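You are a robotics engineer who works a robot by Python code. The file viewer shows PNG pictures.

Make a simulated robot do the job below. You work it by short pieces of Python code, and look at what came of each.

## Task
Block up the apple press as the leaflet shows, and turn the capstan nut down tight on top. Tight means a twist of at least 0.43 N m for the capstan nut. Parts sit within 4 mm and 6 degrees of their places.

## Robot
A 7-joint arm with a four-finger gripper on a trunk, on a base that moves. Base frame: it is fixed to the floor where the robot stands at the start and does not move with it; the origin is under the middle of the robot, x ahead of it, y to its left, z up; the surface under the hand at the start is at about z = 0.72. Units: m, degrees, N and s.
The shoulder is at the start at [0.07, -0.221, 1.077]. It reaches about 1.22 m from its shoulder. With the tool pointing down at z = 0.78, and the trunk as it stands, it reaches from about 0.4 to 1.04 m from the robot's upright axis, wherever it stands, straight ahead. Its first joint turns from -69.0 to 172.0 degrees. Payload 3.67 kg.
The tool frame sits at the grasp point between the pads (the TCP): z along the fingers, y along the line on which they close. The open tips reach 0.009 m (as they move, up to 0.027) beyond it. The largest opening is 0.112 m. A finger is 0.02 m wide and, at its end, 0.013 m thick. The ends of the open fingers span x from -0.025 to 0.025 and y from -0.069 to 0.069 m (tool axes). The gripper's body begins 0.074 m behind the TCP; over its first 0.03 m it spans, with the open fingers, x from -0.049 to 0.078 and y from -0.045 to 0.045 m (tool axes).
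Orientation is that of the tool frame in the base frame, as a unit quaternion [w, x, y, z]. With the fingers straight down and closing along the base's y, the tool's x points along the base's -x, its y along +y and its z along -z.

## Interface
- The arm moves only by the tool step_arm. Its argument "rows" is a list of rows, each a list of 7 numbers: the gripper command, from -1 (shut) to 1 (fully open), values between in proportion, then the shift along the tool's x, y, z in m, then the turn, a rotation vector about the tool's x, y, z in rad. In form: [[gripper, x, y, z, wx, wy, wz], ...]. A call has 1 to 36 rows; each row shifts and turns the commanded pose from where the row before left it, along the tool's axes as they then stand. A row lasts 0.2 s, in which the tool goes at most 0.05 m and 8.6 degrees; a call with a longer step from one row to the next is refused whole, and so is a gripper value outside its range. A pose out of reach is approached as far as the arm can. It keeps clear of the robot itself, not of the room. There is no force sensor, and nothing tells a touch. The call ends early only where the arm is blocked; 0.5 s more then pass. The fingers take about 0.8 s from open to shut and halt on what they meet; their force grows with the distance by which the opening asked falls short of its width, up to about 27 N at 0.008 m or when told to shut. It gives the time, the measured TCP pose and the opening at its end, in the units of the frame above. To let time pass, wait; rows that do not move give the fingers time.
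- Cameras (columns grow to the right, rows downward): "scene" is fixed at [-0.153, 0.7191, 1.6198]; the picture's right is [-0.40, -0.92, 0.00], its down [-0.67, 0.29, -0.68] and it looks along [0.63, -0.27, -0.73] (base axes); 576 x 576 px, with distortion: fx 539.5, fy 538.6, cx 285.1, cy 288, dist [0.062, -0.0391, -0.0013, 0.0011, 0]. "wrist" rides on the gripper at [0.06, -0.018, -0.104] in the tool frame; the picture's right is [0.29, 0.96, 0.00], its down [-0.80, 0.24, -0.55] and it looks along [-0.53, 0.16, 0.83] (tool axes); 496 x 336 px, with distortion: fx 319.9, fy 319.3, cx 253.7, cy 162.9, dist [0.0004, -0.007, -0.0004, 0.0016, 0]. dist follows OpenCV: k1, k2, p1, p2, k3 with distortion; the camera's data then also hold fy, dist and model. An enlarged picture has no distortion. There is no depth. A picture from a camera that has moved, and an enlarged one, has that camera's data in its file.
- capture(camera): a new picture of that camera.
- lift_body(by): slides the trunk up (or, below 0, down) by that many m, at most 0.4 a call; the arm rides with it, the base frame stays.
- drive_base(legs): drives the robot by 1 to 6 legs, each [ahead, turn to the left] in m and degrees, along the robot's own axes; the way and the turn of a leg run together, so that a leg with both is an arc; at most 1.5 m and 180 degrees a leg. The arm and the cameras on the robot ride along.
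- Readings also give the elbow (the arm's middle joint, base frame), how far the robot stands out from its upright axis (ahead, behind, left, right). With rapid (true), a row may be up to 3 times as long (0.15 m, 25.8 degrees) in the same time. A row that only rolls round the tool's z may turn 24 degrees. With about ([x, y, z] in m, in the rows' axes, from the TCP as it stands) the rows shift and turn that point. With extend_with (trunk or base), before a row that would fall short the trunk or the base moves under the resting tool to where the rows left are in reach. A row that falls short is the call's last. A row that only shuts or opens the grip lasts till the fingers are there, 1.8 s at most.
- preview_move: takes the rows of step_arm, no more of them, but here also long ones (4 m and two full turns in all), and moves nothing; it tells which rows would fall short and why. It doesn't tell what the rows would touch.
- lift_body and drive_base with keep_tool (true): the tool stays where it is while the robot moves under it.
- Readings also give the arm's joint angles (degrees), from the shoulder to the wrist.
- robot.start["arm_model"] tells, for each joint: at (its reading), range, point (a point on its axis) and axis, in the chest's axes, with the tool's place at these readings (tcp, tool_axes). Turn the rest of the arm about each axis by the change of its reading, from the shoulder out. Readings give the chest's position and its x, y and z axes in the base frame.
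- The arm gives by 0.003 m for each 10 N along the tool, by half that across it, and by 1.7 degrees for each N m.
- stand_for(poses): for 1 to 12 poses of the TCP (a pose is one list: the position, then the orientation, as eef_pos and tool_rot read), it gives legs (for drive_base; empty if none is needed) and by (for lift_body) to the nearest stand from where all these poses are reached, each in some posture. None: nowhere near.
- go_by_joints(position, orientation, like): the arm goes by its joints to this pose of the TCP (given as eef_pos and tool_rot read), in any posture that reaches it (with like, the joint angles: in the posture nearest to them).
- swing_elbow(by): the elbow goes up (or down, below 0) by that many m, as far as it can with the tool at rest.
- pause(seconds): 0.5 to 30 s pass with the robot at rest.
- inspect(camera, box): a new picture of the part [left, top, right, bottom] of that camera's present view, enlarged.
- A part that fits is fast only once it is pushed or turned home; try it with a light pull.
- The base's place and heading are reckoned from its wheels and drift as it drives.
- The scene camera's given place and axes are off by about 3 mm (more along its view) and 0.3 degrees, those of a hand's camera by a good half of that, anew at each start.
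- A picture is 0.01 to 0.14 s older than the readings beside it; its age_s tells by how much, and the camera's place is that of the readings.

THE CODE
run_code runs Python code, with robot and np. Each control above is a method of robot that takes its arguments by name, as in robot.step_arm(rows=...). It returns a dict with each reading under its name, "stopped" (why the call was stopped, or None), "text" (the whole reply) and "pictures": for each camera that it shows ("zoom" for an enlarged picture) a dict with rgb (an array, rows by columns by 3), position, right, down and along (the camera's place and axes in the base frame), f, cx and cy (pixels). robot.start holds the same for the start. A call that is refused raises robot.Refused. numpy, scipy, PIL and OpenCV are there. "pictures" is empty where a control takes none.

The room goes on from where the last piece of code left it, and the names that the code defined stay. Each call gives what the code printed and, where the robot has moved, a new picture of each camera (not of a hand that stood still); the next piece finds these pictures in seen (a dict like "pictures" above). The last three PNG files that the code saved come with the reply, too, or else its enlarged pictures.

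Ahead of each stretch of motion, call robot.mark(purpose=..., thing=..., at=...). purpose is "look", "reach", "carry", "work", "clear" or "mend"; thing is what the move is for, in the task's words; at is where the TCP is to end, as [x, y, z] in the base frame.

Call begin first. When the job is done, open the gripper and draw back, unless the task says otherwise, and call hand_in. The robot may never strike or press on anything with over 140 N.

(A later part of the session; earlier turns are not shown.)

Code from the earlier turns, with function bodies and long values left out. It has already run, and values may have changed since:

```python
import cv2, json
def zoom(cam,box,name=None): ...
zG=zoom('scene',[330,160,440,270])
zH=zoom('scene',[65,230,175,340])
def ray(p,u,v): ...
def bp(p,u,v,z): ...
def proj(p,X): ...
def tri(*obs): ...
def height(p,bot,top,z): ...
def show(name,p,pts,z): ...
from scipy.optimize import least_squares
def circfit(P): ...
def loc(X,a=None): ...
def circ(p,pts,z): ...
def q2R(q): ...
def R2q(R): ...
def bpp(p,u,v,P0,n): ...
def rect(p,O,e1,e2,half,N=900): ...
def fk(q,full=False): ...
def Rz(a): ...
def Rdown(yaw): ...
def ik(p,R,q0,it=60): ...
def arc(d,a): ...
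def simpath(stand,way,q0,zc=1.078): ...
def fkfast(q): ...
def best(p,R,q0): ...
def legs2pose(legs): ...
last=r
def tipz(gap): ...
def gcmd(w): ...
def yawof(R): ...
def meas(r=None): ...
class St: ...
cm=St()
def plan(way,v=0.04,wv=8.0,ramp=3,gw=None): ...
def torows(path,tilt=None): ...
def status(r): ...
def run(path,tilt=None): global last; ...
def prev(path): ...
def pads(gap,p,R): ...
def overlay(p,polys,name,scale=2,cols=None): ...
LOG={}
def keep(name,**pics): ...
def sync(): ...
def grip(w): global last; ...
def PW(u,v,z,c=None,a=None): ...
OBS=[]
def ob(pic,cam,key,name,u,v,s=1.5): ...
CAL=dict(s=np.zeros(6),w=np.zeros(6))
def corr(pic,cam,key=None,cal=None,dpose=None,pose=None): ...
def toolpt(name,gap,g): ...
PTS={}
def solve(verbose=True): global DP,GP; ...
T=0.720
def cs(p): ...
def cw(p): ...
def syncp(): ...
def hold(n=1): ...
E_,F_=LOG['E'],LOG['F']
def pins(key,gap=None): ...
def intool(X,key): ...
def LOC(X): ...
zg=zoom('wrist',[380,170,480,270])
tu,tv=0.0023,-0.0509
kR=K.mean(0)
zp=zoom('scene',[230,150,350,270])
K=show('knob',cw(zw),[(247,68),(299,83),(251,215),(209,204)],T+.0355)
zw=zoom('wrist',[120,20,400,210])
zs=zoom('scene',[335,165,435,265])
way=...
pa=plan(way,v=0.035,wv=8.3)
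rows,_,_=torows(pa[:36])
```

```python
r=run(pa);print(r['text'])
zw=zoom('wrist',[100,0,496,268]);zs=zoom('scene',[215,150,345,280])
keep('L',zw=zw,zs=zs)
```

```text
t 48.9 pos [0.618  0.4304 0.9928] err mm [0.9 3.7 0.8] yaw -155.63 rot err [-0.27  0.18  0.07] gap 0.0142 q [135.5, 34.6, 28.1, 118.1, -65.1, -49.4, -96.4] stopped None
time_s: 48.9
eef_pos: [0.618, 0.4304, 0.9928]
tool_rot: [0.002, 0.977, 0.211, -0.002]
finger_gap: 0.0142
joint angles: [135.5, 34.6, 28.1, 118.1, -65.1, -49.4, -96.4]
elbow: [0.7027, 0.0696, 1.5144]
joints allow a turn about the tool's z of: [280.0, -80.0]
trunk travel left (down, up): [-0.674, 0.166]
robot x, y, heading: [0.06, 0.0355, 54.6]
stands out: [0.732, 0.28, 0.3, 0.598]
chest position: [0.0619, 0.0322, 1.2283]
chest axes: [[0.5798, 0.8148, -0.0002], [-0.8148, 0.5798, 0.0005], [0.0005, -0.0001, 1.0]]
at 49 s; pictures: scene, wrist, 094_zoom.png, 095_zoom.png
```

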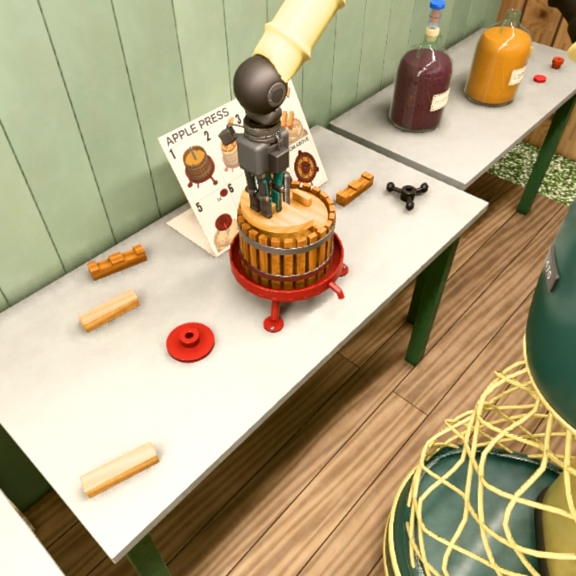

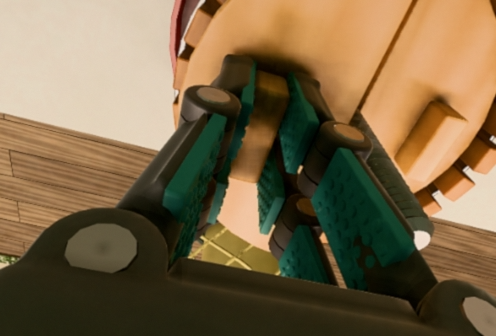

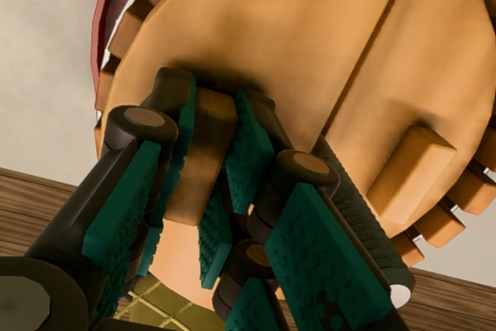

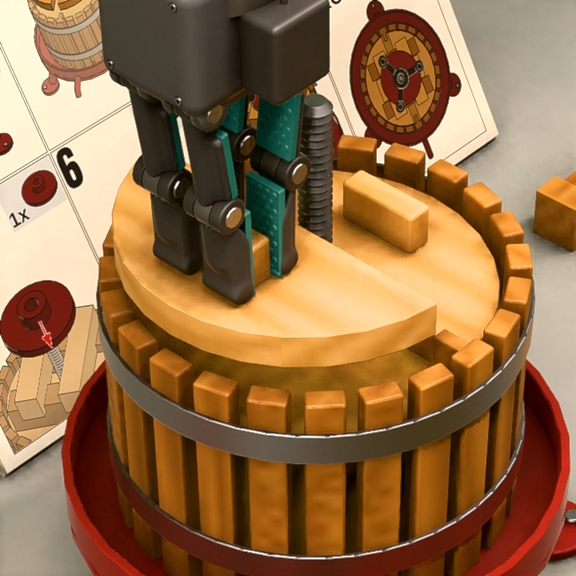

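```python
L_=LOG['L']
print('tcp',LOC(L_['p']))
print('tip wrist',LOC(bp(cw(zw),398,294,PTS['tip'][2])))
print('knob1 wrist',LOC(np.array([bp(cw(zw),u,v,0.942) for u,v in [(428,140),(457,151),(405,225),(379,216)]])))
for dz in (0.0275,0.029):
    zt=L_['p'][2]-dz
    print('corner scene',LOC(np.array([bp(cs(zs),u,v,zt) for u,v in [(436,305),(300,227)]])))
    print('edge wrist',LOC(np.array([bp(cw(zw),u,v,zt) for u,v in [(388,0),(312,152)]])))
K_=LOG['K'];zt=K_['p'][2]-0.0285
print(intool([bp(cs(K_['zs']),u,v,zt) for u,v in [(94,236),(375,448)]],'K'))
print('knob wrist',intool([bp(cw(K_['zw']),u,v,zt+.022) for u,v in [(243,117),(298,133),(243,284),(198,275)]],'K'))
print('knob wrist F',intool([bp(cw(F_['zw']),u,v,F_['p'][2]-0.0285+.022) for u,v in [(243,110),(300,126),(243,279),(200,270)]],'F'))
```

```text
tcp [[0.0023 0.058  0.9928]]
tip wrist [[0.0017 0.0019 1.0209]]
knob1 wrist [[ 0.0219 -0.0386  0.942 ]
 [ 0.0211 -0.0536  0.942 ]
 [-0.0201 -0.0552  0.942 ]
 [-0.0189 -0.0402  0.942 ]]
corner scene [[-0.0853  0.0166  0.9653]
 [-0.0057  0.0163  0.9653]]
edge wrist [[0.0631 0.0175 0.9653]
 [0.0117 0.0166 0.9653]]
corner scene [[-0.0842  0.0152  0.9638]
 [-0.0044  0.0149  0.9638]]
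edge wrist [[0.0631 0.0168 0.9638]
 [0.0111 0.0159 0.9638]]
[[-0.0853  0.0411  0.0282]
 [ 0.0861  0.0409  0.0286]]
knob wrist [[ 0.0227 -0.0066  0.0066]
 [ 0.0227  0.0053  0.0065]
 [-0.0179  0.0058  0.0065]
 [-0.0184 -0.0054  0.0065]]
knob wrist F [[ 0.0245 -0.0077  0.0065]
 [ 0.0246  0.0045  0.0066]
 [-0.016   0.0046  0.0065]
 [-0.0164 -0.0061  0.0065]]
at 49 s; pictures: none, as the robot has not moved
```

```python
syncp()
tu,tv=0.0014,0.0525
run(plan([(PW(tu,tv,0.984),204.3,0),(PW(tu,tv,0.971),204.3,0)],v=0.008,ramp=2))
print(LOC(meas()[0]))
zw=zoom('wrist',[100,0,496,268]);zs=zoom('scene',[230,150,350,270])
keep('M',zw=zw,zs=zs)
```

```text
t 50.1 pos [0.6205 0.4229 0.9699] err mm [ 1.1 -2.1 -1.1] yaw -155.63 rot err [-0.18  0.31  0.07] gap 0.0142 q [134.2, 34.3, 26.7, 118.6, -66.9, -47.1, -95.4] stopped None
[[0.0015 0.0501 0.9699]]
at 50 s; pictures: scene, wrist, 098_zoom.png, 099_zoom.png
```

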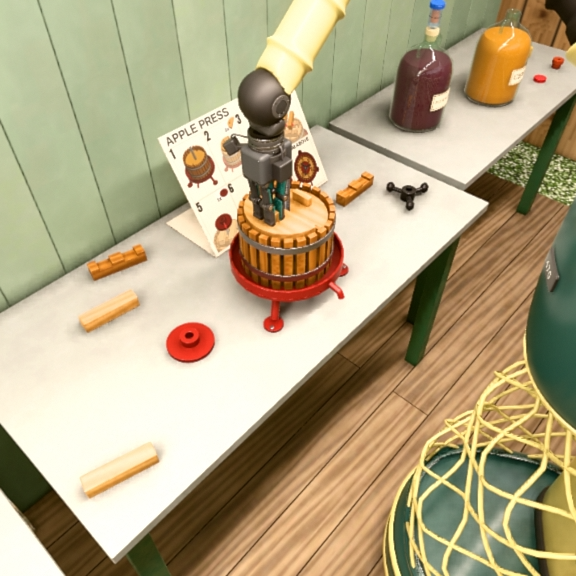

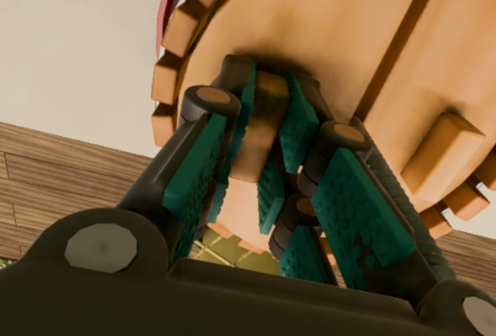

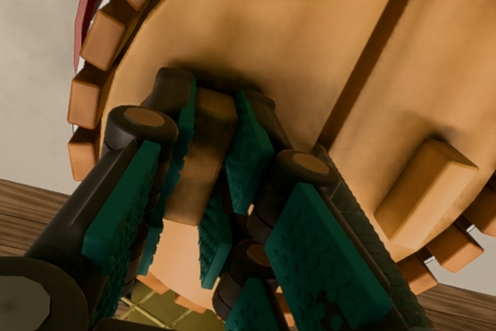

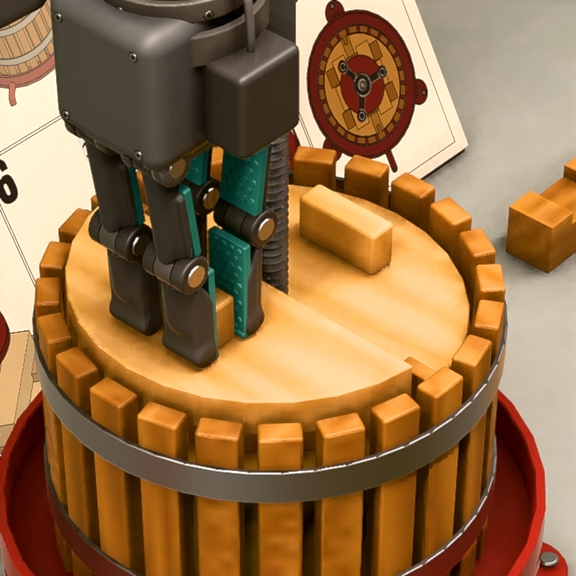

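```python
print(LOC(np.array([bp(cs(zs),u,v,0.9425) for u,v in [(411,369),(290,296)]])))
run(plan([(PW(tu,tv,0.9497),204.3,0)],v=0.01,ramp=2))
print(LOC(meas()[0]))
zw=zoom('wrist',[100,0,496,268]);zs=zoom('scene',[230,150,350,270])
keep('N',zw=zw,zs=zs)
zn=zoom('scene',[328,160,384,216])
```

```text
[[-0.0868  0.0106  0.9425]
 [-0.0196  0.009   0.9425]]
t 51.3 pos [0.6193 0.4249 0.9506] err mm [-0.1 -0.1  0.9] yaw -155.63 rot err [-0.27  0.18  0.07] gap 0.0142 q [132.5, 33.4, 25.9, 118.3, -68.4, -45.1, -94.3] stopped None
[[0.0013 0.0524 0.9506]]
at 51 s; pictures: scene, wrist, 102_zoom.png, 103_zoom.png, 104_zoom.png
```

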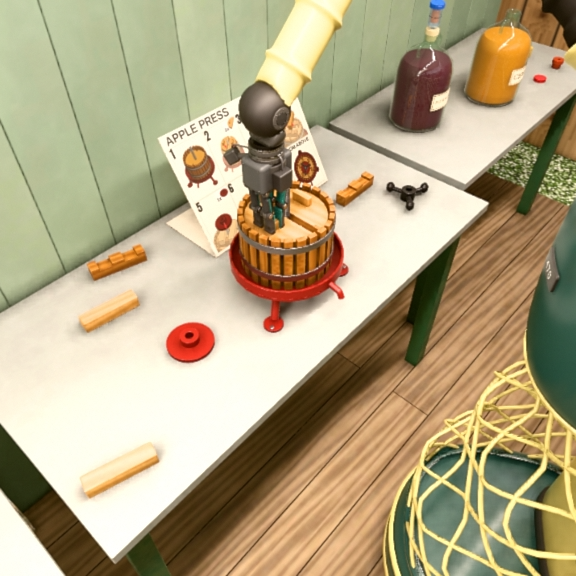

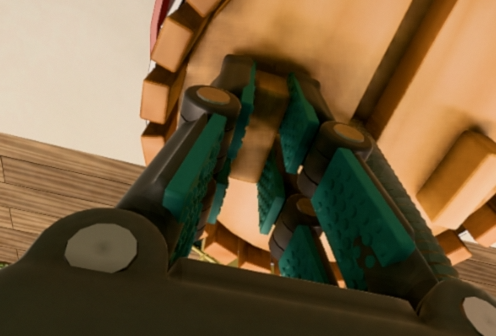

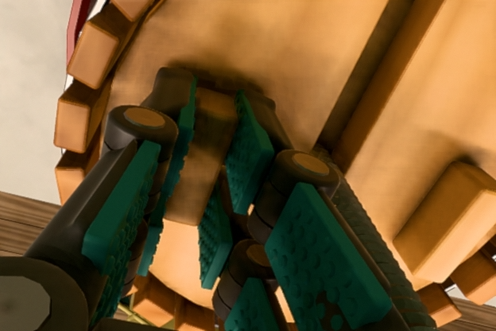

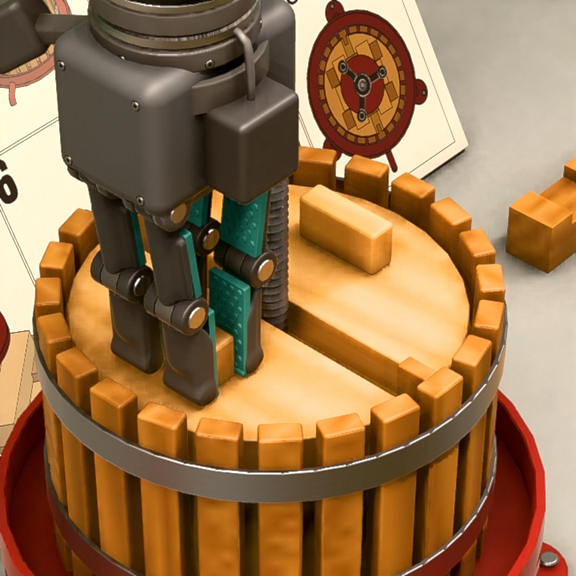

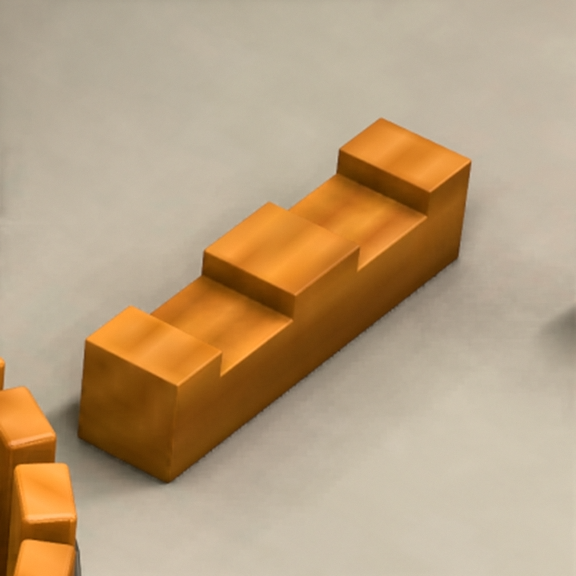

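```python
c_=cs(zn)
print(height(c_,(168,484),(177,387),T),height(c_,(459,257),(472,160),T),height(c_,(78,436),(84,340),T))
NR=show('top',c_,[(84,340),(177,387),(472,160),(381,118)],T+.030)
show('land',c_,[(204,251),(295,294),(360,247),(270,202)],T+.030)
B_0=bp(c_,295,294,T+.03);o,d=ray(c_,293,319);t=((B_0-o)[:2]@d[:2])/(d[:2]@d[:2]);print('notch floor',o+t*d)
NL=show('notchL',cs(zH),[(114,177),(135,218),(415,108),(392,72)],T+.030)
print('back edge',LOC(np.array([bp(cs(zH),u,v,T) for u,v in [(10,233),(266,78),(395,0)]])),'block',LOC(NL))
```

```text
(array([0.8335, 0.1267, 0.72  ]), array([0.8335, 0.1267, 0.7511])) (array([0.8897, 0.0093, 0.72  ]), array([0.8897, 0.0094, 0.7514])) (array([0.8606, 0.139 , 0.72  ]), array([0.8608, 0.1394, 0.7508]))
top
[[0.8617 0.1389 0.75  ]
 [0.8347 0.126  0.75  ]
 [0.8914 0.0082 0.75  ]
 [0.918  0.0212 0.75  ]]
  sides [(np.float64(0.1304), np.float64(115.6)), (np.float64(0.0299), np.float64(-154.5)), (np.float64(0.1307), np.float64(-64.3)), (np.float64(0.0296), np.float64(26.0))] mean [0.8765 0.0736 0.75  ]
land
[[0.8836 0.0928 0.75  ]
 [0.8576 0.0797 0.75  ]
 [0.869  0.0544 0.75  ]
 [0.896  0.0667 0.75  ]]
  sides [(np.float64(0.0289), np.float64(115.4)), (np.float64(0.029), np.float64(-153.4)), (np.float64(0.0278), np.float64(-65.9)), (np.float64(0.0297), np.float64(24.4))] mean [0.8765 0.0734 0.75  ]
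notch floor [0.8575 0.0796 0.7421]
notchL
[[0.8489 0.7883 0.75  ]
 [0.8192 0.784  0.75  ]
 [0.8406 0.6555 0.75  ]
 [0.8688 0.6597 0.75  ]]
  sides [(np.float64(0.1302), np.float64(98.8)), (np.float64(0.0301), np.float64(-171.7)), (np.float64(0.1303), np.float64(-80.5)), (np.float64(0.0285), np.float64(8.4))] mean [0.8444 0.7219 0.75  ]
back edge [[0.3961 0.3292 0.72  ]
 [0.3974 0.1904 0.72  ]
 [0.398  0.1145 0.72  ]] block [[0.3601 0.2892 0.75  ]
 [0.3312 0.2975 0.75  ]
 [0.2978 0.1715 0.75  ]
 [0.3253 0.1637 0.75  ]]
at 51 s; pictures: none, as the robot has not moved
```

```python
def go(way,marks=None,**k):
    return run(plan(way,**k))
robot.mark(purpose='clear',thing='right half board',at=list(map(float,PW(0.001,0.07,1.005))))
grip(0.025)
nL=np.array([0.8435,0.7218])
way=[(PW(tu,tv+0.001,0.975),204.3,0.025),(PW(tu,tv+0.03,1.012),196,0.025),(PW(0.06,0.2,1.02),110,0.04),(PW(0.25,0.235,0.92),25,0.042),((nL[0]-0.004,nL[1]-0.002,0.82),9.2,0.042)]
pa=plan(way,v=0.035,wv=8.3);prev(pa)
def chest(r=None):
    r=r or last;return np.array(r['chest position']),np.array(r['chest axes']).T
def simelbow(path):
    c,Rc=chest();q=np.array(last['joint angles'],float)
    for i,(p,y,w) in enumerate(path):
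        q,e=ik(Rc.T@(p-c),Rc.T@Rdown(y),q)
        if i%4==0 or i==len(path)-1:print(i,np.round(q),round(e,4),c+Rc@fk(q,True)[3][3])
simelbow(pa)
```

```text
t 51.9 pos [0.6194 0.4247 0.9507] err mm [-0.  -0.3  1. ] yaw -155.51 rot err [0.   0.   0.19] gap 0.0248 q [132.6, 33.4, 25.9, 118.4, -68.5, -44.9, -94.3] stopped None
29 every row is in reach
0 [133.  34.  26. 118. -68. -46. -95.] 0.0 [0.7058 0.0807 1.5078]
4 [136.  28.  29. 113. -57. -48. -77.] 0.0 [0.6703 0.1146 1.5407]
8 [135.  20.  26. 106. -47. -46. -51.] 0.0 [0.632  0.1683 1.5545]
12 [134.  13.  23. 100. -37. -45. -26.] 0.0 [0.5909 0.2165 1.5616]
16 [132.   7.  18.  92. -26. -45.  -3.] 0.0 [0.5607 0.2646 1.5475]
20 [125.   3.  11.  80. -15. -47.  19.] 0.0 [0.558  0.3133 1.4956]
24 [111.   1.   5.  59.  -6. -52.  39.] 0.0 [0.5782 0.3606 1.384 ]
28 [ 99.   2.   3.  42.  -4. -57.  46.] 0.0 [0.5959 0.3747 1.2724]
at 52 s; pictures: scene, wrist
```

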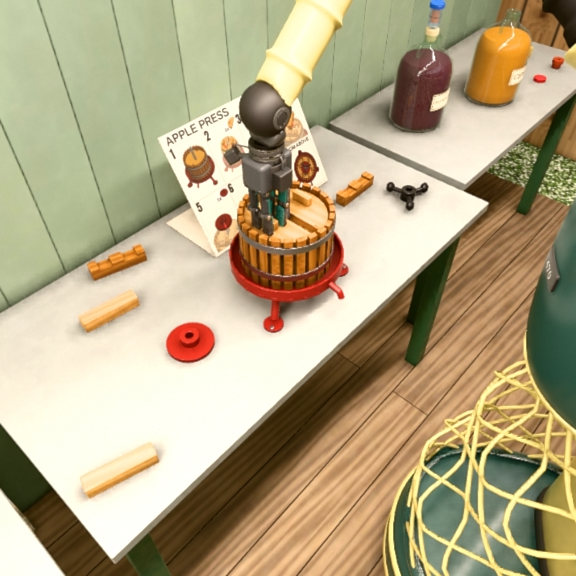

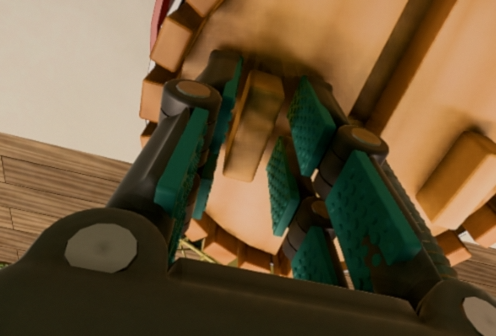

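```python
robot.mark(purpose='reach',thing='left notched block',at=[0.8435,0.7218,0.771])
r=run(pa);print(r['text'])
zw=zoom('wrist',[60,0,456,268]);zs=zoom('scene',[50,170,180,300]);zp=zoom('scene',[230,150,350,270])
keep('O',zw=zw,zs=zs)
```

```text
t 58.1 pos [0.84   0.7192 0.8176] err mm [ 0.5 -0.6 -2.4] yaw 9.06 rot err [ 0.1   0.24 -0.14] gap 0.0407 q [98.9, 1.8, 2.3, 41.9, -2.8, -57.1, 45.7] stopped None
time_s: 58.1
eef_pos: [0.84, 0.7192, 0.8176]
tool_rot: [-0.002, -0.079, 0.997, 0.001]
finger_gap: 0.0407
joint angles: [98.9, 1.8, 2.3, 41.9, -2.8, -57.1, 45.7]
elbow: [0.5955, 0.3735, 1.2705]
joints allow a turn about the tool's z of: [140.0, -230.0]
trunk travel left (down, up): [-0.674, 0.166]
robot x, y, heading: [0.06, 0.0355, 54.6]
stands out: [1.065, 0.28, 0.3, 0.3]
chest position: [0.0625, 0.0323, 1.2256]
chest axes: [[0.5798, 0.8147, -0.0004], [-0.8147, 0.5798, 0.0002], [0.0004, 0.0003, 1.0]]
at 58 s; pictures: scene, wrist, 110_zoom.png, 111_zoom.png, 112_zoom.png
```

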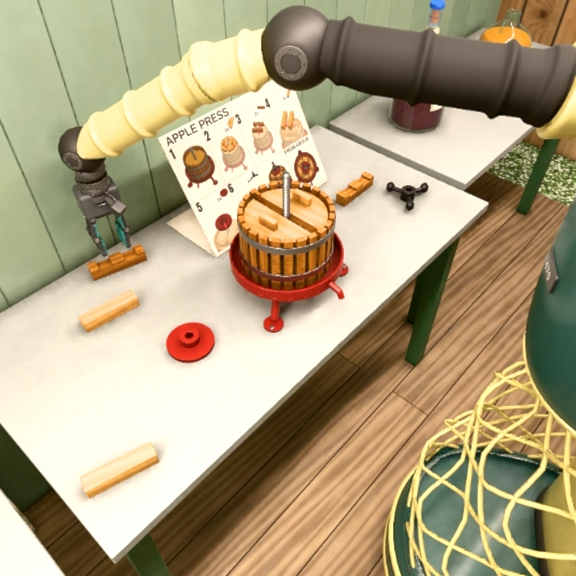

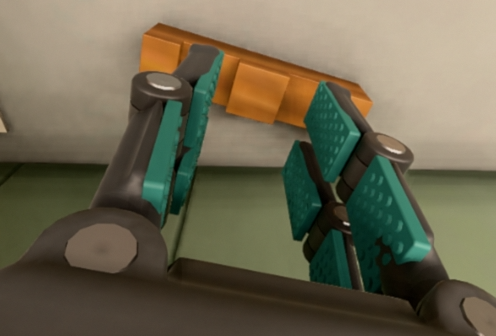

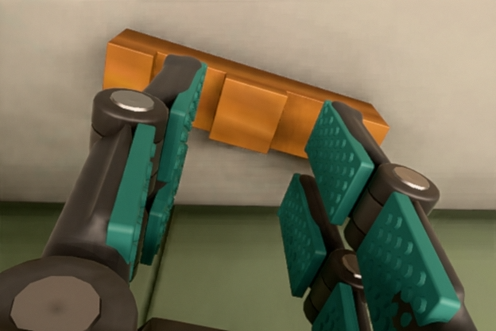

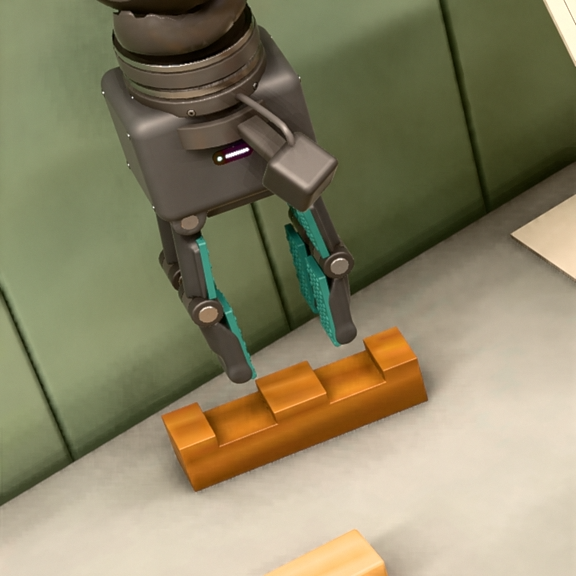

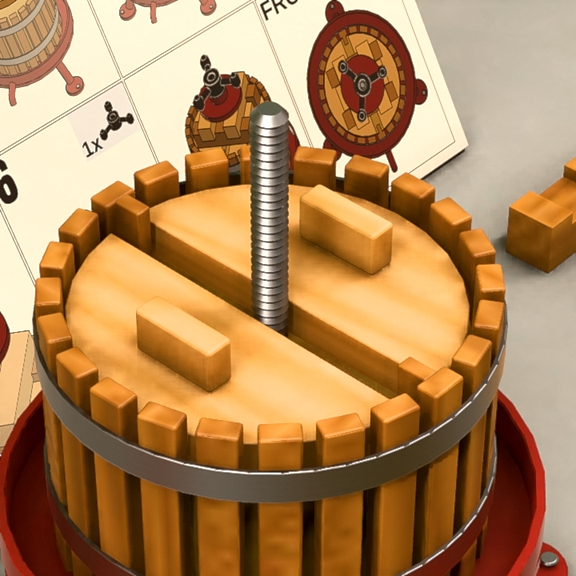

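```python
zp2=zp
for z in (0.941,0.942,0.943):
    print(z,LOC(np.array([bp(cs(zp),u,v,z) for u,v in [(136,310),(208,357),(231,342),(157,296)]])).mean(0),LOC(np.array([bp(cs(zp),u,v,z) for u,v in [(300,196),(373,240),(392,227),(320,184)]])).mean(0))
print(LOC(np.array([bp(cs(zp),u,v,0.9205) for u,v in [(110,233),(250,315),(385,396),(160,229),(397,368)]])))
O_=LOG['O']
for nm,a,b in [('n1',(256,379),(268,153)),('n2',(276,412),(287,94)),('n3',(328,392),(226,76)),('n4',(306,362),(209,137))]:
    ob(O_['zs'],'s',None,nm,*a,1.5);ob(O_['zw'],'w','O',nm,*b,1.5)
ob(O_['zs'],'s',None,'n5',417,357);ob(O_['zw'],'w','O','n5',108,41)
ob(O_['zs'],'s',None,'n6',181,448);ob(O_['zw'],'w','O','n6',389,127)
ob(O_['zs'],'s',None,'n7',428,399);ob(O_['zw'],'w','O','n7',128,29)
ob(O_['zs'],'s','O','@k+',207.5,314,1);ob(O_['zs'],'s','O','@k-',340,265,1);ob(O_['zs'],'s','O','@p+',190,223,1.5)
ob(O_['zw'],'w','O','@k-',132,100.5);ob(O_['zw'],'w','O','@k+',411,178)
for k,pl in dict(E=[(169,270),(320,186),(137,181)],F=[(205,258),(296,206),(143,185)],G=[(377,108),(442,66)],J=[(308,268),(423,206),(336,156)],H=[(361,157),(427,113),(348,50)],I=[(359,198),(424,154),(347,94)]).items():
    for nm,uv in zip(('@k+','@k-','@p+'),pl): ob(LOG[k]['zs'],'s',k,nm,*uv,1.2)
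ob(zg,'w','G','tip',236,217,4)
ob(LOG['J']['zw'],'w','J','rc',283,334,3);ob(zG,'s',None,'rc',106,303)
import inspect as _i
POSN=0.0008
def solve(verbose=True,only=None):
    global GP,DP
    keys=sorted({o[2] for o in OBS if o[2]});names=sorted({o[3] for o in OBS if o[3][0]!='@'})
    X0=[PTS.get(n) if n in PTS else tri(*[(o[0],o[4],o[5]) for o in OBS if o[3]==n])[0] for n in names]
    g0=np.array([0.026,0.028,-0.075,0.0557,0.013,0.0007,0.0]);gs=np.array([.003,.003,.003,.003,.003,.0007,.0007])
    def un(x):
        return dict(s=x[:6],w=x[6:12]),x[12:19],dict(zip(keys,x[19:19+6*len(keys)].reshape(-1,6))),dict(zip(names,x[19+6*len(keys):].reshape(-1,3)))
    def res(x,det=False):
        cal,g,dp,X=un(x);r=[];cache={}
        for pic,cam,key,nm,u,v,s in OBS:
            ck=(id(pic),key if cam=='w' else None)
            if ck not in cache: cache[ck]=corr(pic,cam,key,cal,dp.get(key))
            if nm[0]=='@':
                L=LOG[key];P=L['p']+dp[key][:3]+cv2.Rodrigues(dp[key][3:].copy())[0]@L['R']@toolpt(nm,L['gap'],g)
            else:P=X[nm]
            r.append((proj(cache[ck],P)[0]-[u,v])/s)
        if det:return r
        pr=[cal['s']/np.r_[[.006]*3,[.008]*3],cal['w']/np.r_[[.0015]*3,[.003]*3],(g-g0)/gs]+[dp[k]/np.r_[[POSN]*3,[.002]*3] for k in keys]
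        pr.append((X['tip']-X['foot'])[:2]/0.0003)
        return np.concatenate(r+pr)
    x0=np.r_[CAL['s'],CAL['w'],GP,np.ravel([DP.get(k,np.zeros(6)) for k in keys]),np.ravel(X0)]
    so=least_squares(res,x0,x_scale=1e-3,loss='soft_l1',f_scale=2,max_nfev=8)
    cal,GP,DP,X=un(so.x);CAL.update(cal);PTS.update(X)
    print('cost',so.cost,'scene',cal['s'][:3]*1e3,np.degrees(cal['s'][3:]),'wrist',cal['w'][:3]*1e3,np.degrees(cal['w'][3:]));print('g',GP)
    for k in keys:print(k,np.round(DP[k][:3]*1e3,1),np.round(np.degrees(DP[k][3:]),2))
    for n in names:
        if only is None or n in only:print(n,X[n])
    for o,r in zip(OBS,res(so.x,True)):
        if np.abs(r).max()>2:print('  big',o[1:6],r*o[6])
solve()
```

```text
0.941 [0.0011 0.0517 0.941 ] [ 0.0026 -0.0512  0.941 ]
0.942 [0.0002 0.0526 0.942 ] [ 0.0017 -0.0502  0.942 ]
0.943 [-0.0007  0.0535  0.943 ] [ 0.0008 -0.0492  0.943 ]
[[ 0.0867  0.0096  0.9205]
 [ 0.0027  0.0096  0.9205]
 [-0.0738  0.0104  0.9205]
 [ 0.0725 -0.0073  0.9205]
 [-0.0659 -0.0063  0.9205]]
cost 54.45389386645043 scene [ 5.8476 -1.1944 -3.0213] [-0.0564 -0.3699 -0.0532] wrist [-1.332  -2.0214  0.6591] [ 0.0044 -0.0986  0.0381]
g [ 0.0264  0.0283 -0.0772  0.0554  0.013   0.0003 -0.0002]
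A [-0.1 -0.1  0. ] [-0.04  0.06 -0.01]
B [ 0.4 -0.1  0.4] [0.   0.01 0.01]
C [ 0.   0.3 -0.1] [-0.02 -0.01 -0.03]
D0 [-0.2 -0.1 -0.1] [-0.02  0.03  0.01]
E [ 0.4 -0.2  0.3] [ 0.03  0.01 -0.  ]
F [-0.3 -0.3 -0.3] [0.02 0.   0.01]
G [0.4 0.2 0.2] [ 0.01  0.01 -0.02]
H [-0.1  0.1 -0.1] [-0.04 -0.   -0.01]
I [0.2 0.  0.3] [-0.03  0.01 -0.01]
J [-0.5 -0.1 -0.6] [ 0.01 -0.1   0.02]
O [-0.2  0.2 -0.1] [-0.01 -0.04  0.  ]
b1 [0.3525 0.7569 0.75  ]
b2 [0.3264 0.7532 0.7458]
b3 [0.3086 0.8755 0.7472]
b4 [0.3371 0.8794 0.7469]
bc [0.6436 0.9292 0.7347]
bd [0.4777 0.8773 0.7365]
foot [0.6396 0.3768 0.9051]
k1 [0.5978 0.8642 0.7541]
k2 [0.5917 0.8763 0.7569]
k3 [0.5518 0.8637 0.7562]
k4 [0.5566 0.8508 0.7548]
leaf [0.9518 0.1183 0.7247]
n1 [0.8526 0.7379 0.7533]
n2 [0.8243 0.7326 0.7523]
n3 [0.8286 0.7051 0.7526]
n4 [0.8585 0.7104 0.7504]
n5 [0.8367 0.6564 0.7524]
n6 [0.8178 0.7826 0.7513]
n7 [0.8376 0.6566 0.7205]
plate [0.5565 0.6299 0.7455]
rc [0.7712 0.1441 0.7339]
tip [0.6397 0.3768 1.0208]
  big ('w', 'C', '@k-', 142, 179) [-15.0208  -1.7583]
  big ('w', 'O', '@k-', 132, 100.5) [-1.3924  4.5493]
  big ('w', 'O', '@k+', 411, 178) [0.7447 5.182 ]
  big ('s', 'J', '@p+', 336, 156) [-1.1121 -3.0535]
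  big ('w', 'J', 'rc', 283, 334) [-1.0425  7.0888]
at 58 s; pictures: none, as the robot has not moved
```

```python
Cw=PTS['tip'][:2].copy()
cm.p=O_['p']+DP['O'][:3]
run(plan([((0.8418,0.7215,0.795),9.2,0.041),((0.842,0.7215,0.7715),9.2,0.041)],v=0.015))
zw=zoom('wrist',[120,20,400,210]);zs=zoom('scene',[70,200,166,296])
keep('P',zw=zw,zs=zs)
```

```text
t 59.6 pos [0.8413 0.7204 0.7711] err mm [-0.7 -1.1 -0.4] yaw 9.06 rot err [ 0.11  0.12 -0.14] gap 0.0407 q [94.0, 1.7, 2.3, 37.2, -2.7, -56.8, 45.4] stopped None
at 60 s; pictures: scene, wrist, 115_zoom.png, 116_zoom.png
```

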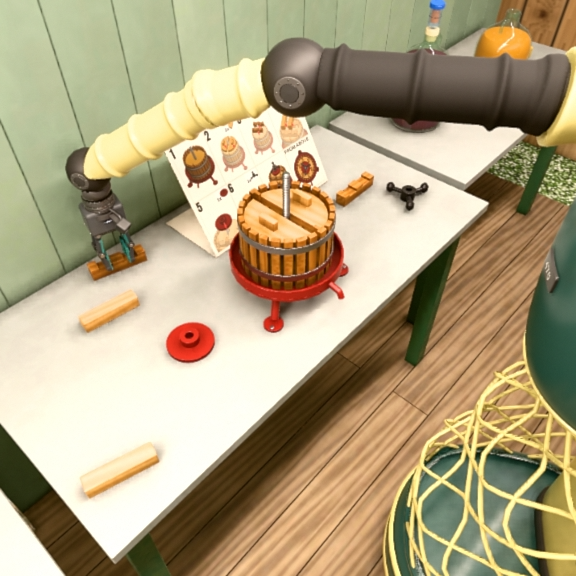

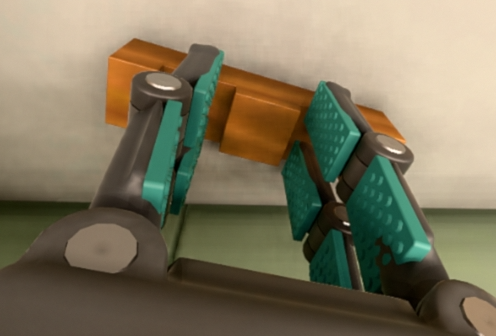

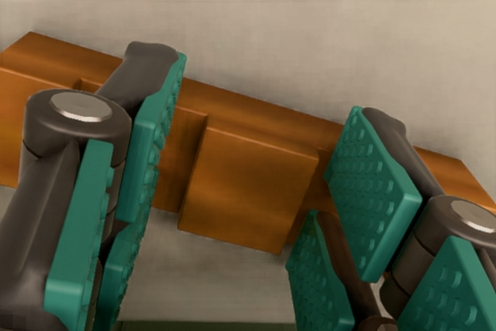

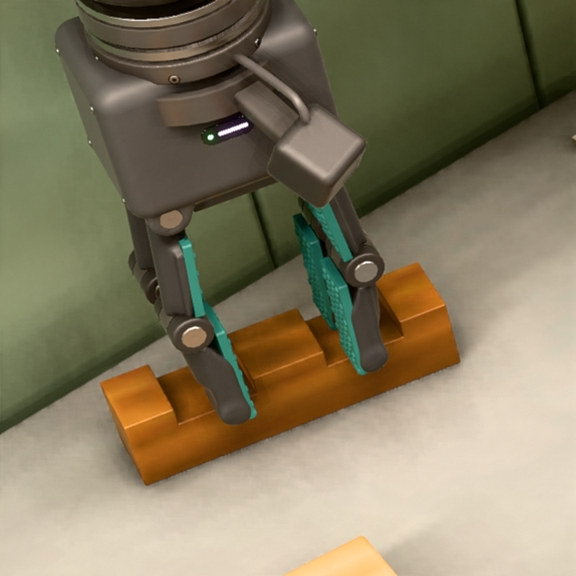

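```python
P_=LOG['P']
for z in (0.749,0.7515,0.754):
    X=intool([bp(cw(zw),u,v,z) for u,v in [(207,126),(319,157),(280,255),(178,228)]],'P');print(z,X.mean(0),np.linalg.norm(X-np.roll(X,1,0),axis=1))
print(proj(cs(zs),pins('P')),'obs (194,336) (366,270) (172,220)')
print(intool([tri((cw(zw),207,126),(cs(zs),322,349))[0],tri((cw(zw),178,228),(cs(zs),299,309))[0],tri((cw(zw),32,32),(cs(zs),459,362))[0]],'P'))
```

```text
0.749 [-0.0025  0.0019  0.0221] [0.0295 0.0283 0.0301 0.0287]
0.7515 [-0.0012  0.0015  0.0196] [0.0289 0.0277 0.0295 0.0281]
0.754 [0.     0.001  0.0171] [0.0283 0.0271 0.0289 0.0275]
[[192.9722 335.8939]
 [363.5515 271.3328]
 [168.5108 219.1432]] obs (194,336) (366,270) (172,220)
[[ 0.0138 -0.0125  0.018 ]
 [-0.0158 -0.0129  0.0203]
 [ 0.0127 -0.0623  0.0517]]
at 60 s; pictures: none, as the robot has not moved
```

```python
grip(0.0);run(hold(1))
robot.mark(purpose='carry',thing='left notched block',at=list(map(float,PW(0.038,0,0.972))))
run(plan([((0.8405,0.7212,0.79),9.2,0.0),((0.834,0.718,0.812),9.2,0.0)],v=0.02))
zw=zoom('wrist',[80,0,440,240]);zs=zoom('scene',[70,200,166,296])
keep('Q',zw=zw,zs=zs)
```

```text
t 60.4 pos [0.8418 0.7206 0.7716] err mm [-0.2 -0.9  0.1] yaw 9.06 rot err [ 0.11  0.12 -0.14] gap 0.0288 q [93.9, 1.7, 2.3, 37.0, -2.7, -56.9, 45.4] stopped None
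t 60.7 pos [0.8418 0.7206 0.7716] err mm [-0.2 -0.9  0.1] yaw 9.06 rot err [ 0.11  0.12 -0.14] gap 0.0288 q [93.9, 1.7, 2.3, 37.0, -2.7, -56.9, 45.4] stopped None
t 62.2 pos [0.8351 0.7159 0.8122] err mm [ 1.1 -2.1  0.2] yaw 9.06 rot err [-0.26  0.32 -0.14] gap 0.0288 q [99.2, 1.5, 2.0, 43.1, -2.6, -56.5, 45.7] stopped None
at 62 s; pictures: scene, wrist, 121_zoom.png, 122_zoom.png
```

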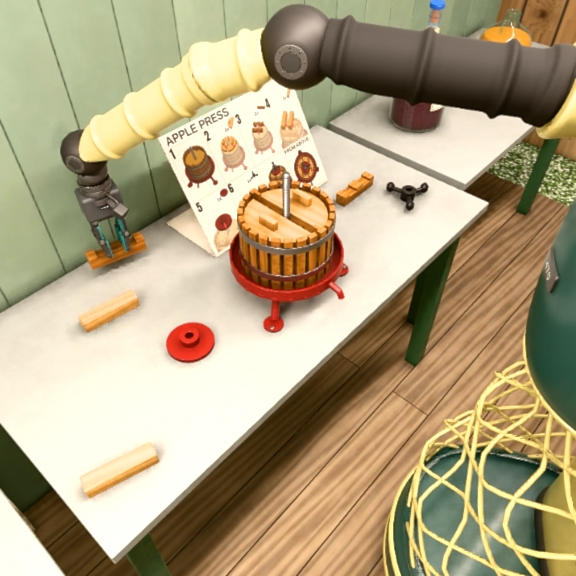

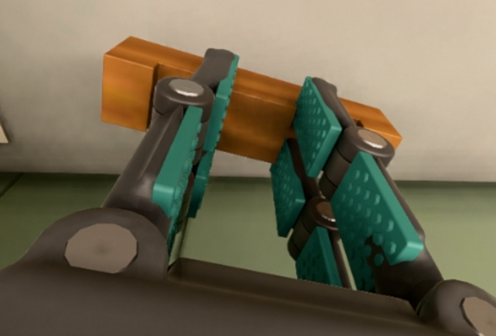

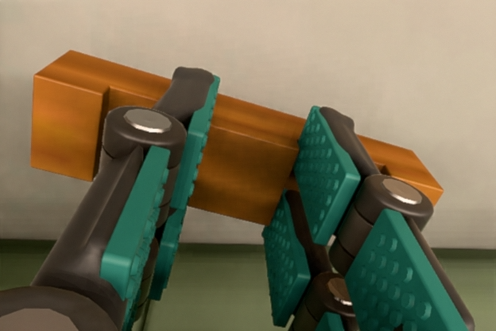

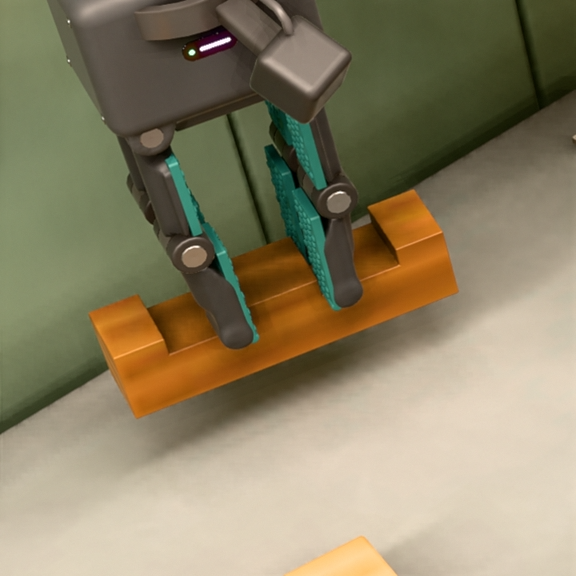

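```python
Q_=LOG['Q']
print(intool([tri((cw(zw),33,75),(cs(zs),443,232))[0],tri((cw(zw),32,166),(cs(zs),414,190))[0],tri((cw(zw),443,190),(cs(zs),113,359))[0],tri((cw(zw),71,50),(cs(zs),458,292))[0]],'Q'))
print(intool([bp(cw(zw),u,v,Q_['p'][2]-0.0198) for u,v in [(33,75),(32,166),(443,190)]],'Q'))
pa=plan([(PW(0.295,0.228,0.87),11,0),(PW(0.14,0.2,0.995),20,0),(PW(0.056,0.08,1.014),24,0),(PW(0.042,0,1.002),24.3,0)],v=0.03,ramp=3)
run(pa)
zw=zoom('wrist',[40,0,480,294]);zs=zoom('scene',[230,140,350,260])
keep('R',zw=zw,zs=zs)
```

```text
[[ 0.0137 -0.064   0.0201]
 [-0.0148 -0.0634  0.0195]
 [ 0.013   0.0653  0.0218]
 [ 0.0138 -0.0636  0.051 ]]
[[ 0.0137 -0.064   0.0201]
 [-0.0149 -0.0632  0.0199]
 [ 0.0145  0.0631  0.0197]]
t 66.4 pos [0.6769 0.3926 1.0022] err mm [-1.  -1.5  0.2] yaw 24.49 rot err [0.04 0.36 0.19] gap 0.0288 q [145.4, 9.0, -2.2, 116.8, -12.3, -28.9, 34.0] stopped None
at 66 s; pictures: scene, wrist, 125_zoom.png, 126_zoom.png
```

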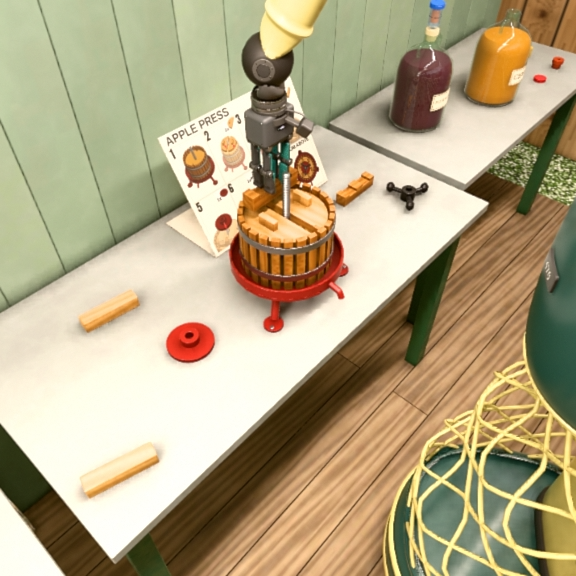

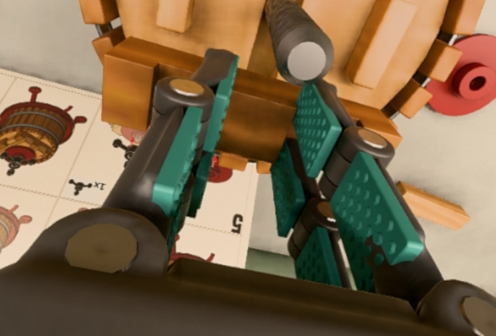

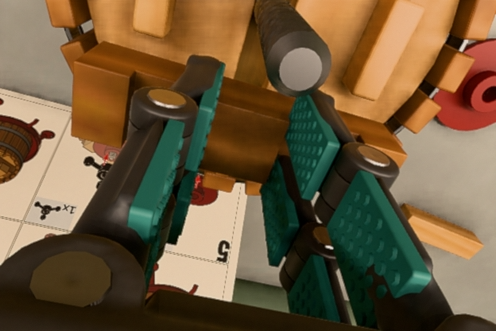

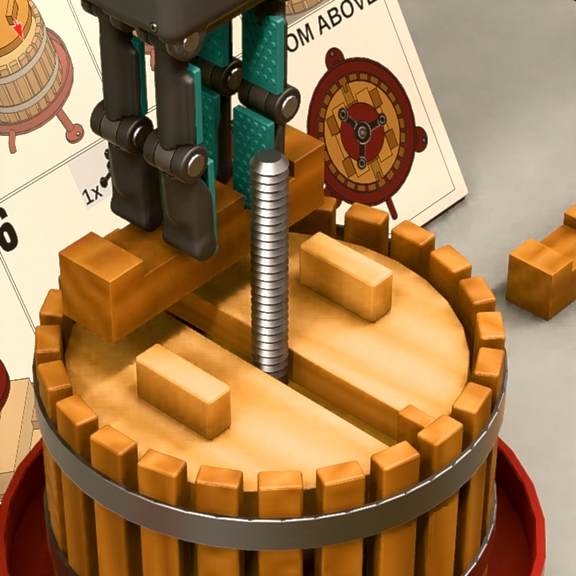

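```python
R_=LOG['R'];zt=R_['p'][2]-0.020
print('tcp',LOC(R_['p']))
print('tip wrist',LOC(bp(cw(zw),300,69,PTS['tip'][2])))
print('blk wrist',LOC(np.array([bp(cw(zw),u,v,zt) for u,v in [(73,62),(72,136),(408,155)]])))
print('blk scene',LOC(np.array([bp(cs(zs),u,v,zt) for u,v in [(59,252),(111,285),(323,142)]])))
print('tri',LOC(np.array([tri((cw(zw),73,62),(cs(zs),323,142))[0],tri((cw(zw),408,155),(cs(zs),111,285))[0],tri((cw(zw),300,69),(cs(zs),269.5,156))[0]])))
print('knob ends',LOC(np.array([tri((cw(zw),376,102),(cs(zs),136,357))[0],tri((cw(zw),346,92),(cs(zs),157,343))[0],tri((cw(zw),164,38),(cs(zs),300,244))[0],tri((cw(zw),134,29),(cs(zs),320,232))[0]])))
```

```text
tcp [[ 0.0404 -0.0009  1.0022]]
tip wrist [[-0.0005  0.0005  1.0208]]
blk wrist [[ 0.0279 -0.0646  0.9822]
 [ 0.0564 -0.0639  0.9822]
 [ 0.0271  0.0628  0.9822]]
blk scene [[ 0.056   0.0654  0.9822]
 [ 0.025   0.0665  0.9822]
 [ 0.0281 -0.0641  0.9822]]
tri [[ 0.0282 -0.0646  0.9819]
 [ 0.0278  0.0642  0.9797]
 [-0.0005  0.0004  1.0216]]
knob ends [[ 0.0207  0.059   0.9433]
 [ 0.0217  0.0446  0.9411]
 [ 0.0208 -0.0417  0.9449]
 [ 0.0209 -0.0546  0.9441]]
at 66 s; pictures: none, as the robot has not moved
```

```python
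p1=cm.p+PW(-0.0033,0.0002,0)-PW(0,0,0)
run(plan([((p1[0],p1[1],0.992),24.3,0),((p1[0],p1[1],0.971),24.3,0)],v=0.01,ramp=2))
print(LOC(meas()[0]))
zw=zoom('wrist',[40,0,480,294]);zs=zoom('scene',[230,140,350,260])
keep('S',zw=zw,zs=zs)
```

```text
t 67.6 pos [0.673  0.3921 0.975 ] err mm [-1.8 -0.8  4. ] yaw 24.37 rot err [0.04 0.36 0.07] gap 0.0288 q [142.7, 8.8, -2.1, 117.1, -12.8, -25.9, 34.7] stopped None
[[0.0367 0.0002 0.975 ]]
at 68 s; pictures: scene, wrist, 129_zoom.png, 130_zoom.png
```

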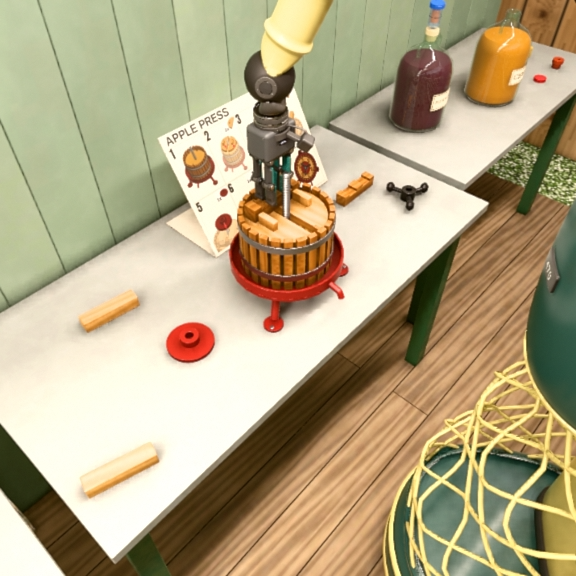

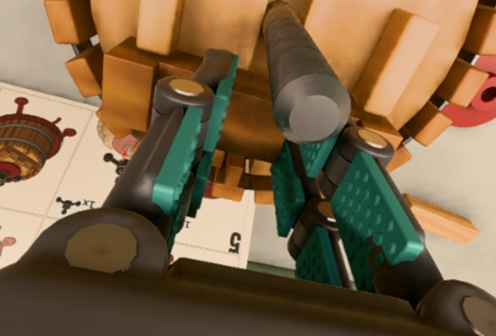

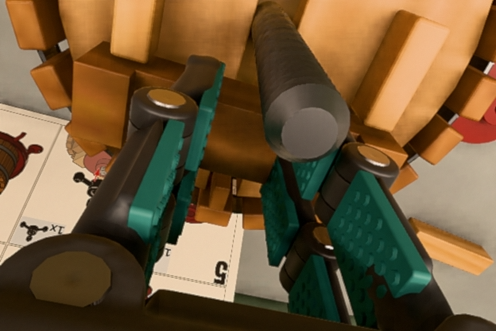

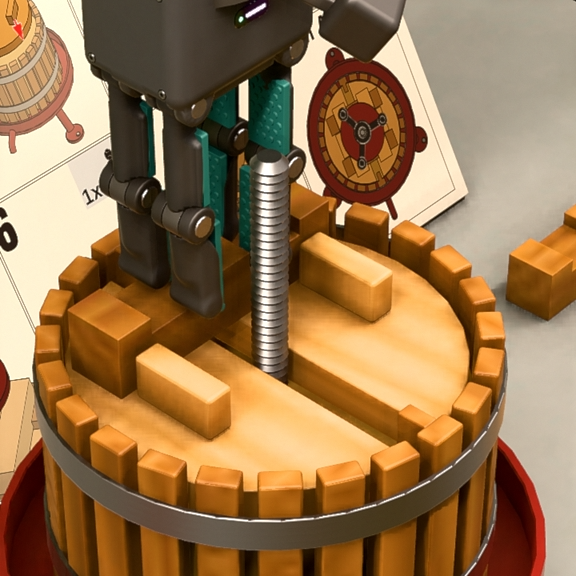

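```python
S_=LOG['S']
print(proj(cs(zs),pins('S')),'obs (203,227) (296,166) (199,111)')
for zt in (0.951,0.953,0.955):
    print(zt,'scene',LOC(np.array([bp(cs(zs),u,v,zt) for u,v in [(67,311),(119,343),(328,199)]])).tolist())
    print('  wrist',LOC(np.array([bp(cw(zw),u,v,zt) for u,v in [(74,61),(72,135)]])))
print('tip wrist',LOC(bp(cw(zw),309,134,PTS['tip'][2])),tri((cw(zw),309,134),(cs(zs),269.5,156)))
print('bottom',LOC(np.array([bp(cs(zs),119,398,z) for z in (0.9205,0.922,0.924)])))
zq=zoom('scene',[236,192,290,246])
```

```text
[[203.9931 226.0987]
 [295.8026 167.08  ]
 [199.1216 108.7649]] obs (203,227) (296,166) (199,111)
0.951 scene [[0.055963585640597106, 0.06346108934030492, 0.951], [0.025218168932712493, 0.06376888830101057, 0.951], [0.027949162059530536, -0.06776069432014897, 0.951]]
  wrist [[ 0.0241 -0.0649  0.951 ]
 [ 0.0534 -0.0645  0.951 ]]
0.953 scene [[0.054050409224224716, 0.06516286942882821, 0.953], [0.023396521160930158, 0.06546975207664255, 0.953], [0.02611938416215404, -0.06566826894900506, 0.953]]
  wrist [[ 0.0234 -0.0641  0.953 ]
 [ 0.0521 -0.0637  0.953 ]]
0.955 scene [[0.052137232807852124, 0.06686464951735159, 0.955], [0.021574873389147823, 0.0671706158522745, 0.955], [0.02428960626477746, -0.06357584357786104, 0.955]]
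  wrist [[ 0.0226 -0.0634  0.955 ]
 [ 0.0509 -0.063   0.955 ]]
tip wrist [[-0.0013  0.      1.0208]] (array([0.6388, 0.3766, 1.0213]), [0.0006, 0.0006])
bottom [[0.0273 0.0636 0.9205]
 [0.026  0.0648 0.922 ]
 [0.0243 0.0664 0.924 ]]
at 68 s; pictures: 132_zoom.png
```

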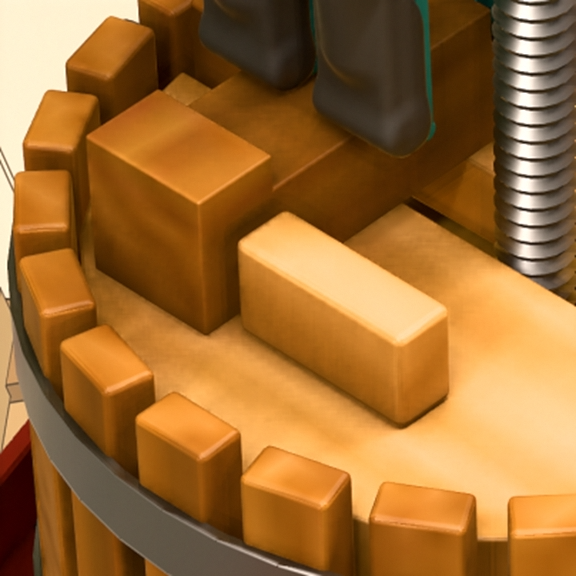

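```python
robot.mark(purpose='clear',thing='left notched block',at=list(map(float,PW(0.05,0,1.0))))
run([(cm.p+[0,0,0.0015],cm.yaw,0.04),(cm.p+[0,0,0.003],cm.yaw,0.04),(cm.p+[0,0,0.003],cm.yaw,0.04)])
nR=np.array([bp(cs(zn),u,v,0.7515) for u,v in [(84,340),(177,387),(472,160),(381,118)]]).mean(0);print(nR)
robot.mark(purpose='reach',thing='right notched block',at=[float(nR[0]),float(nR[1]),0.771])
run(plan([(PW(0.043,0,0.995),24.3,0.04),(PW(0.055,-0.06,1.012),24.5,0.041),(PW(0.07,-0.24,0.97),25,0.041),((nR[0],nR[1]+0.003,0.86),25.6,0.041),((nR[0],nR[1],0.812),25.6,0.041)],v=0.035))
zw=zoom('wrist',[60,0,456,268]);zs=zoom('scene',[315,125,411,221]);zp=zoom('scene',[230,150,350,270])
keep('T',zw=zw,zs=zs)
```

```text
t 68.3 pos [0.6734 0.3936 0.9755] err mm [-1.4  0.7  1.5] yaw 24.37 rot err [0.04 0.36 0.07] gap 0.0398 q [142.8, 8.8, -2.2, 117.2, -12.8, -25.8, 34.7] stopped None
[0.8737 0.0759 0.7515]
t 72.2 pos [0.8753 0.075  0.8133] err mm [ 1.6 -0.9  1.3] yaw 25.43 rot err [-0.34 -0.08 -0.17] gap 0.0405 q [137.1, 40.0, -25.5, 110.3, -29.5, -16.2, 11.9] stopped None
at 72 s; pictures: scene, wrist, 135_zoom.png, 136_zoom.png, 137_zoom.png
```

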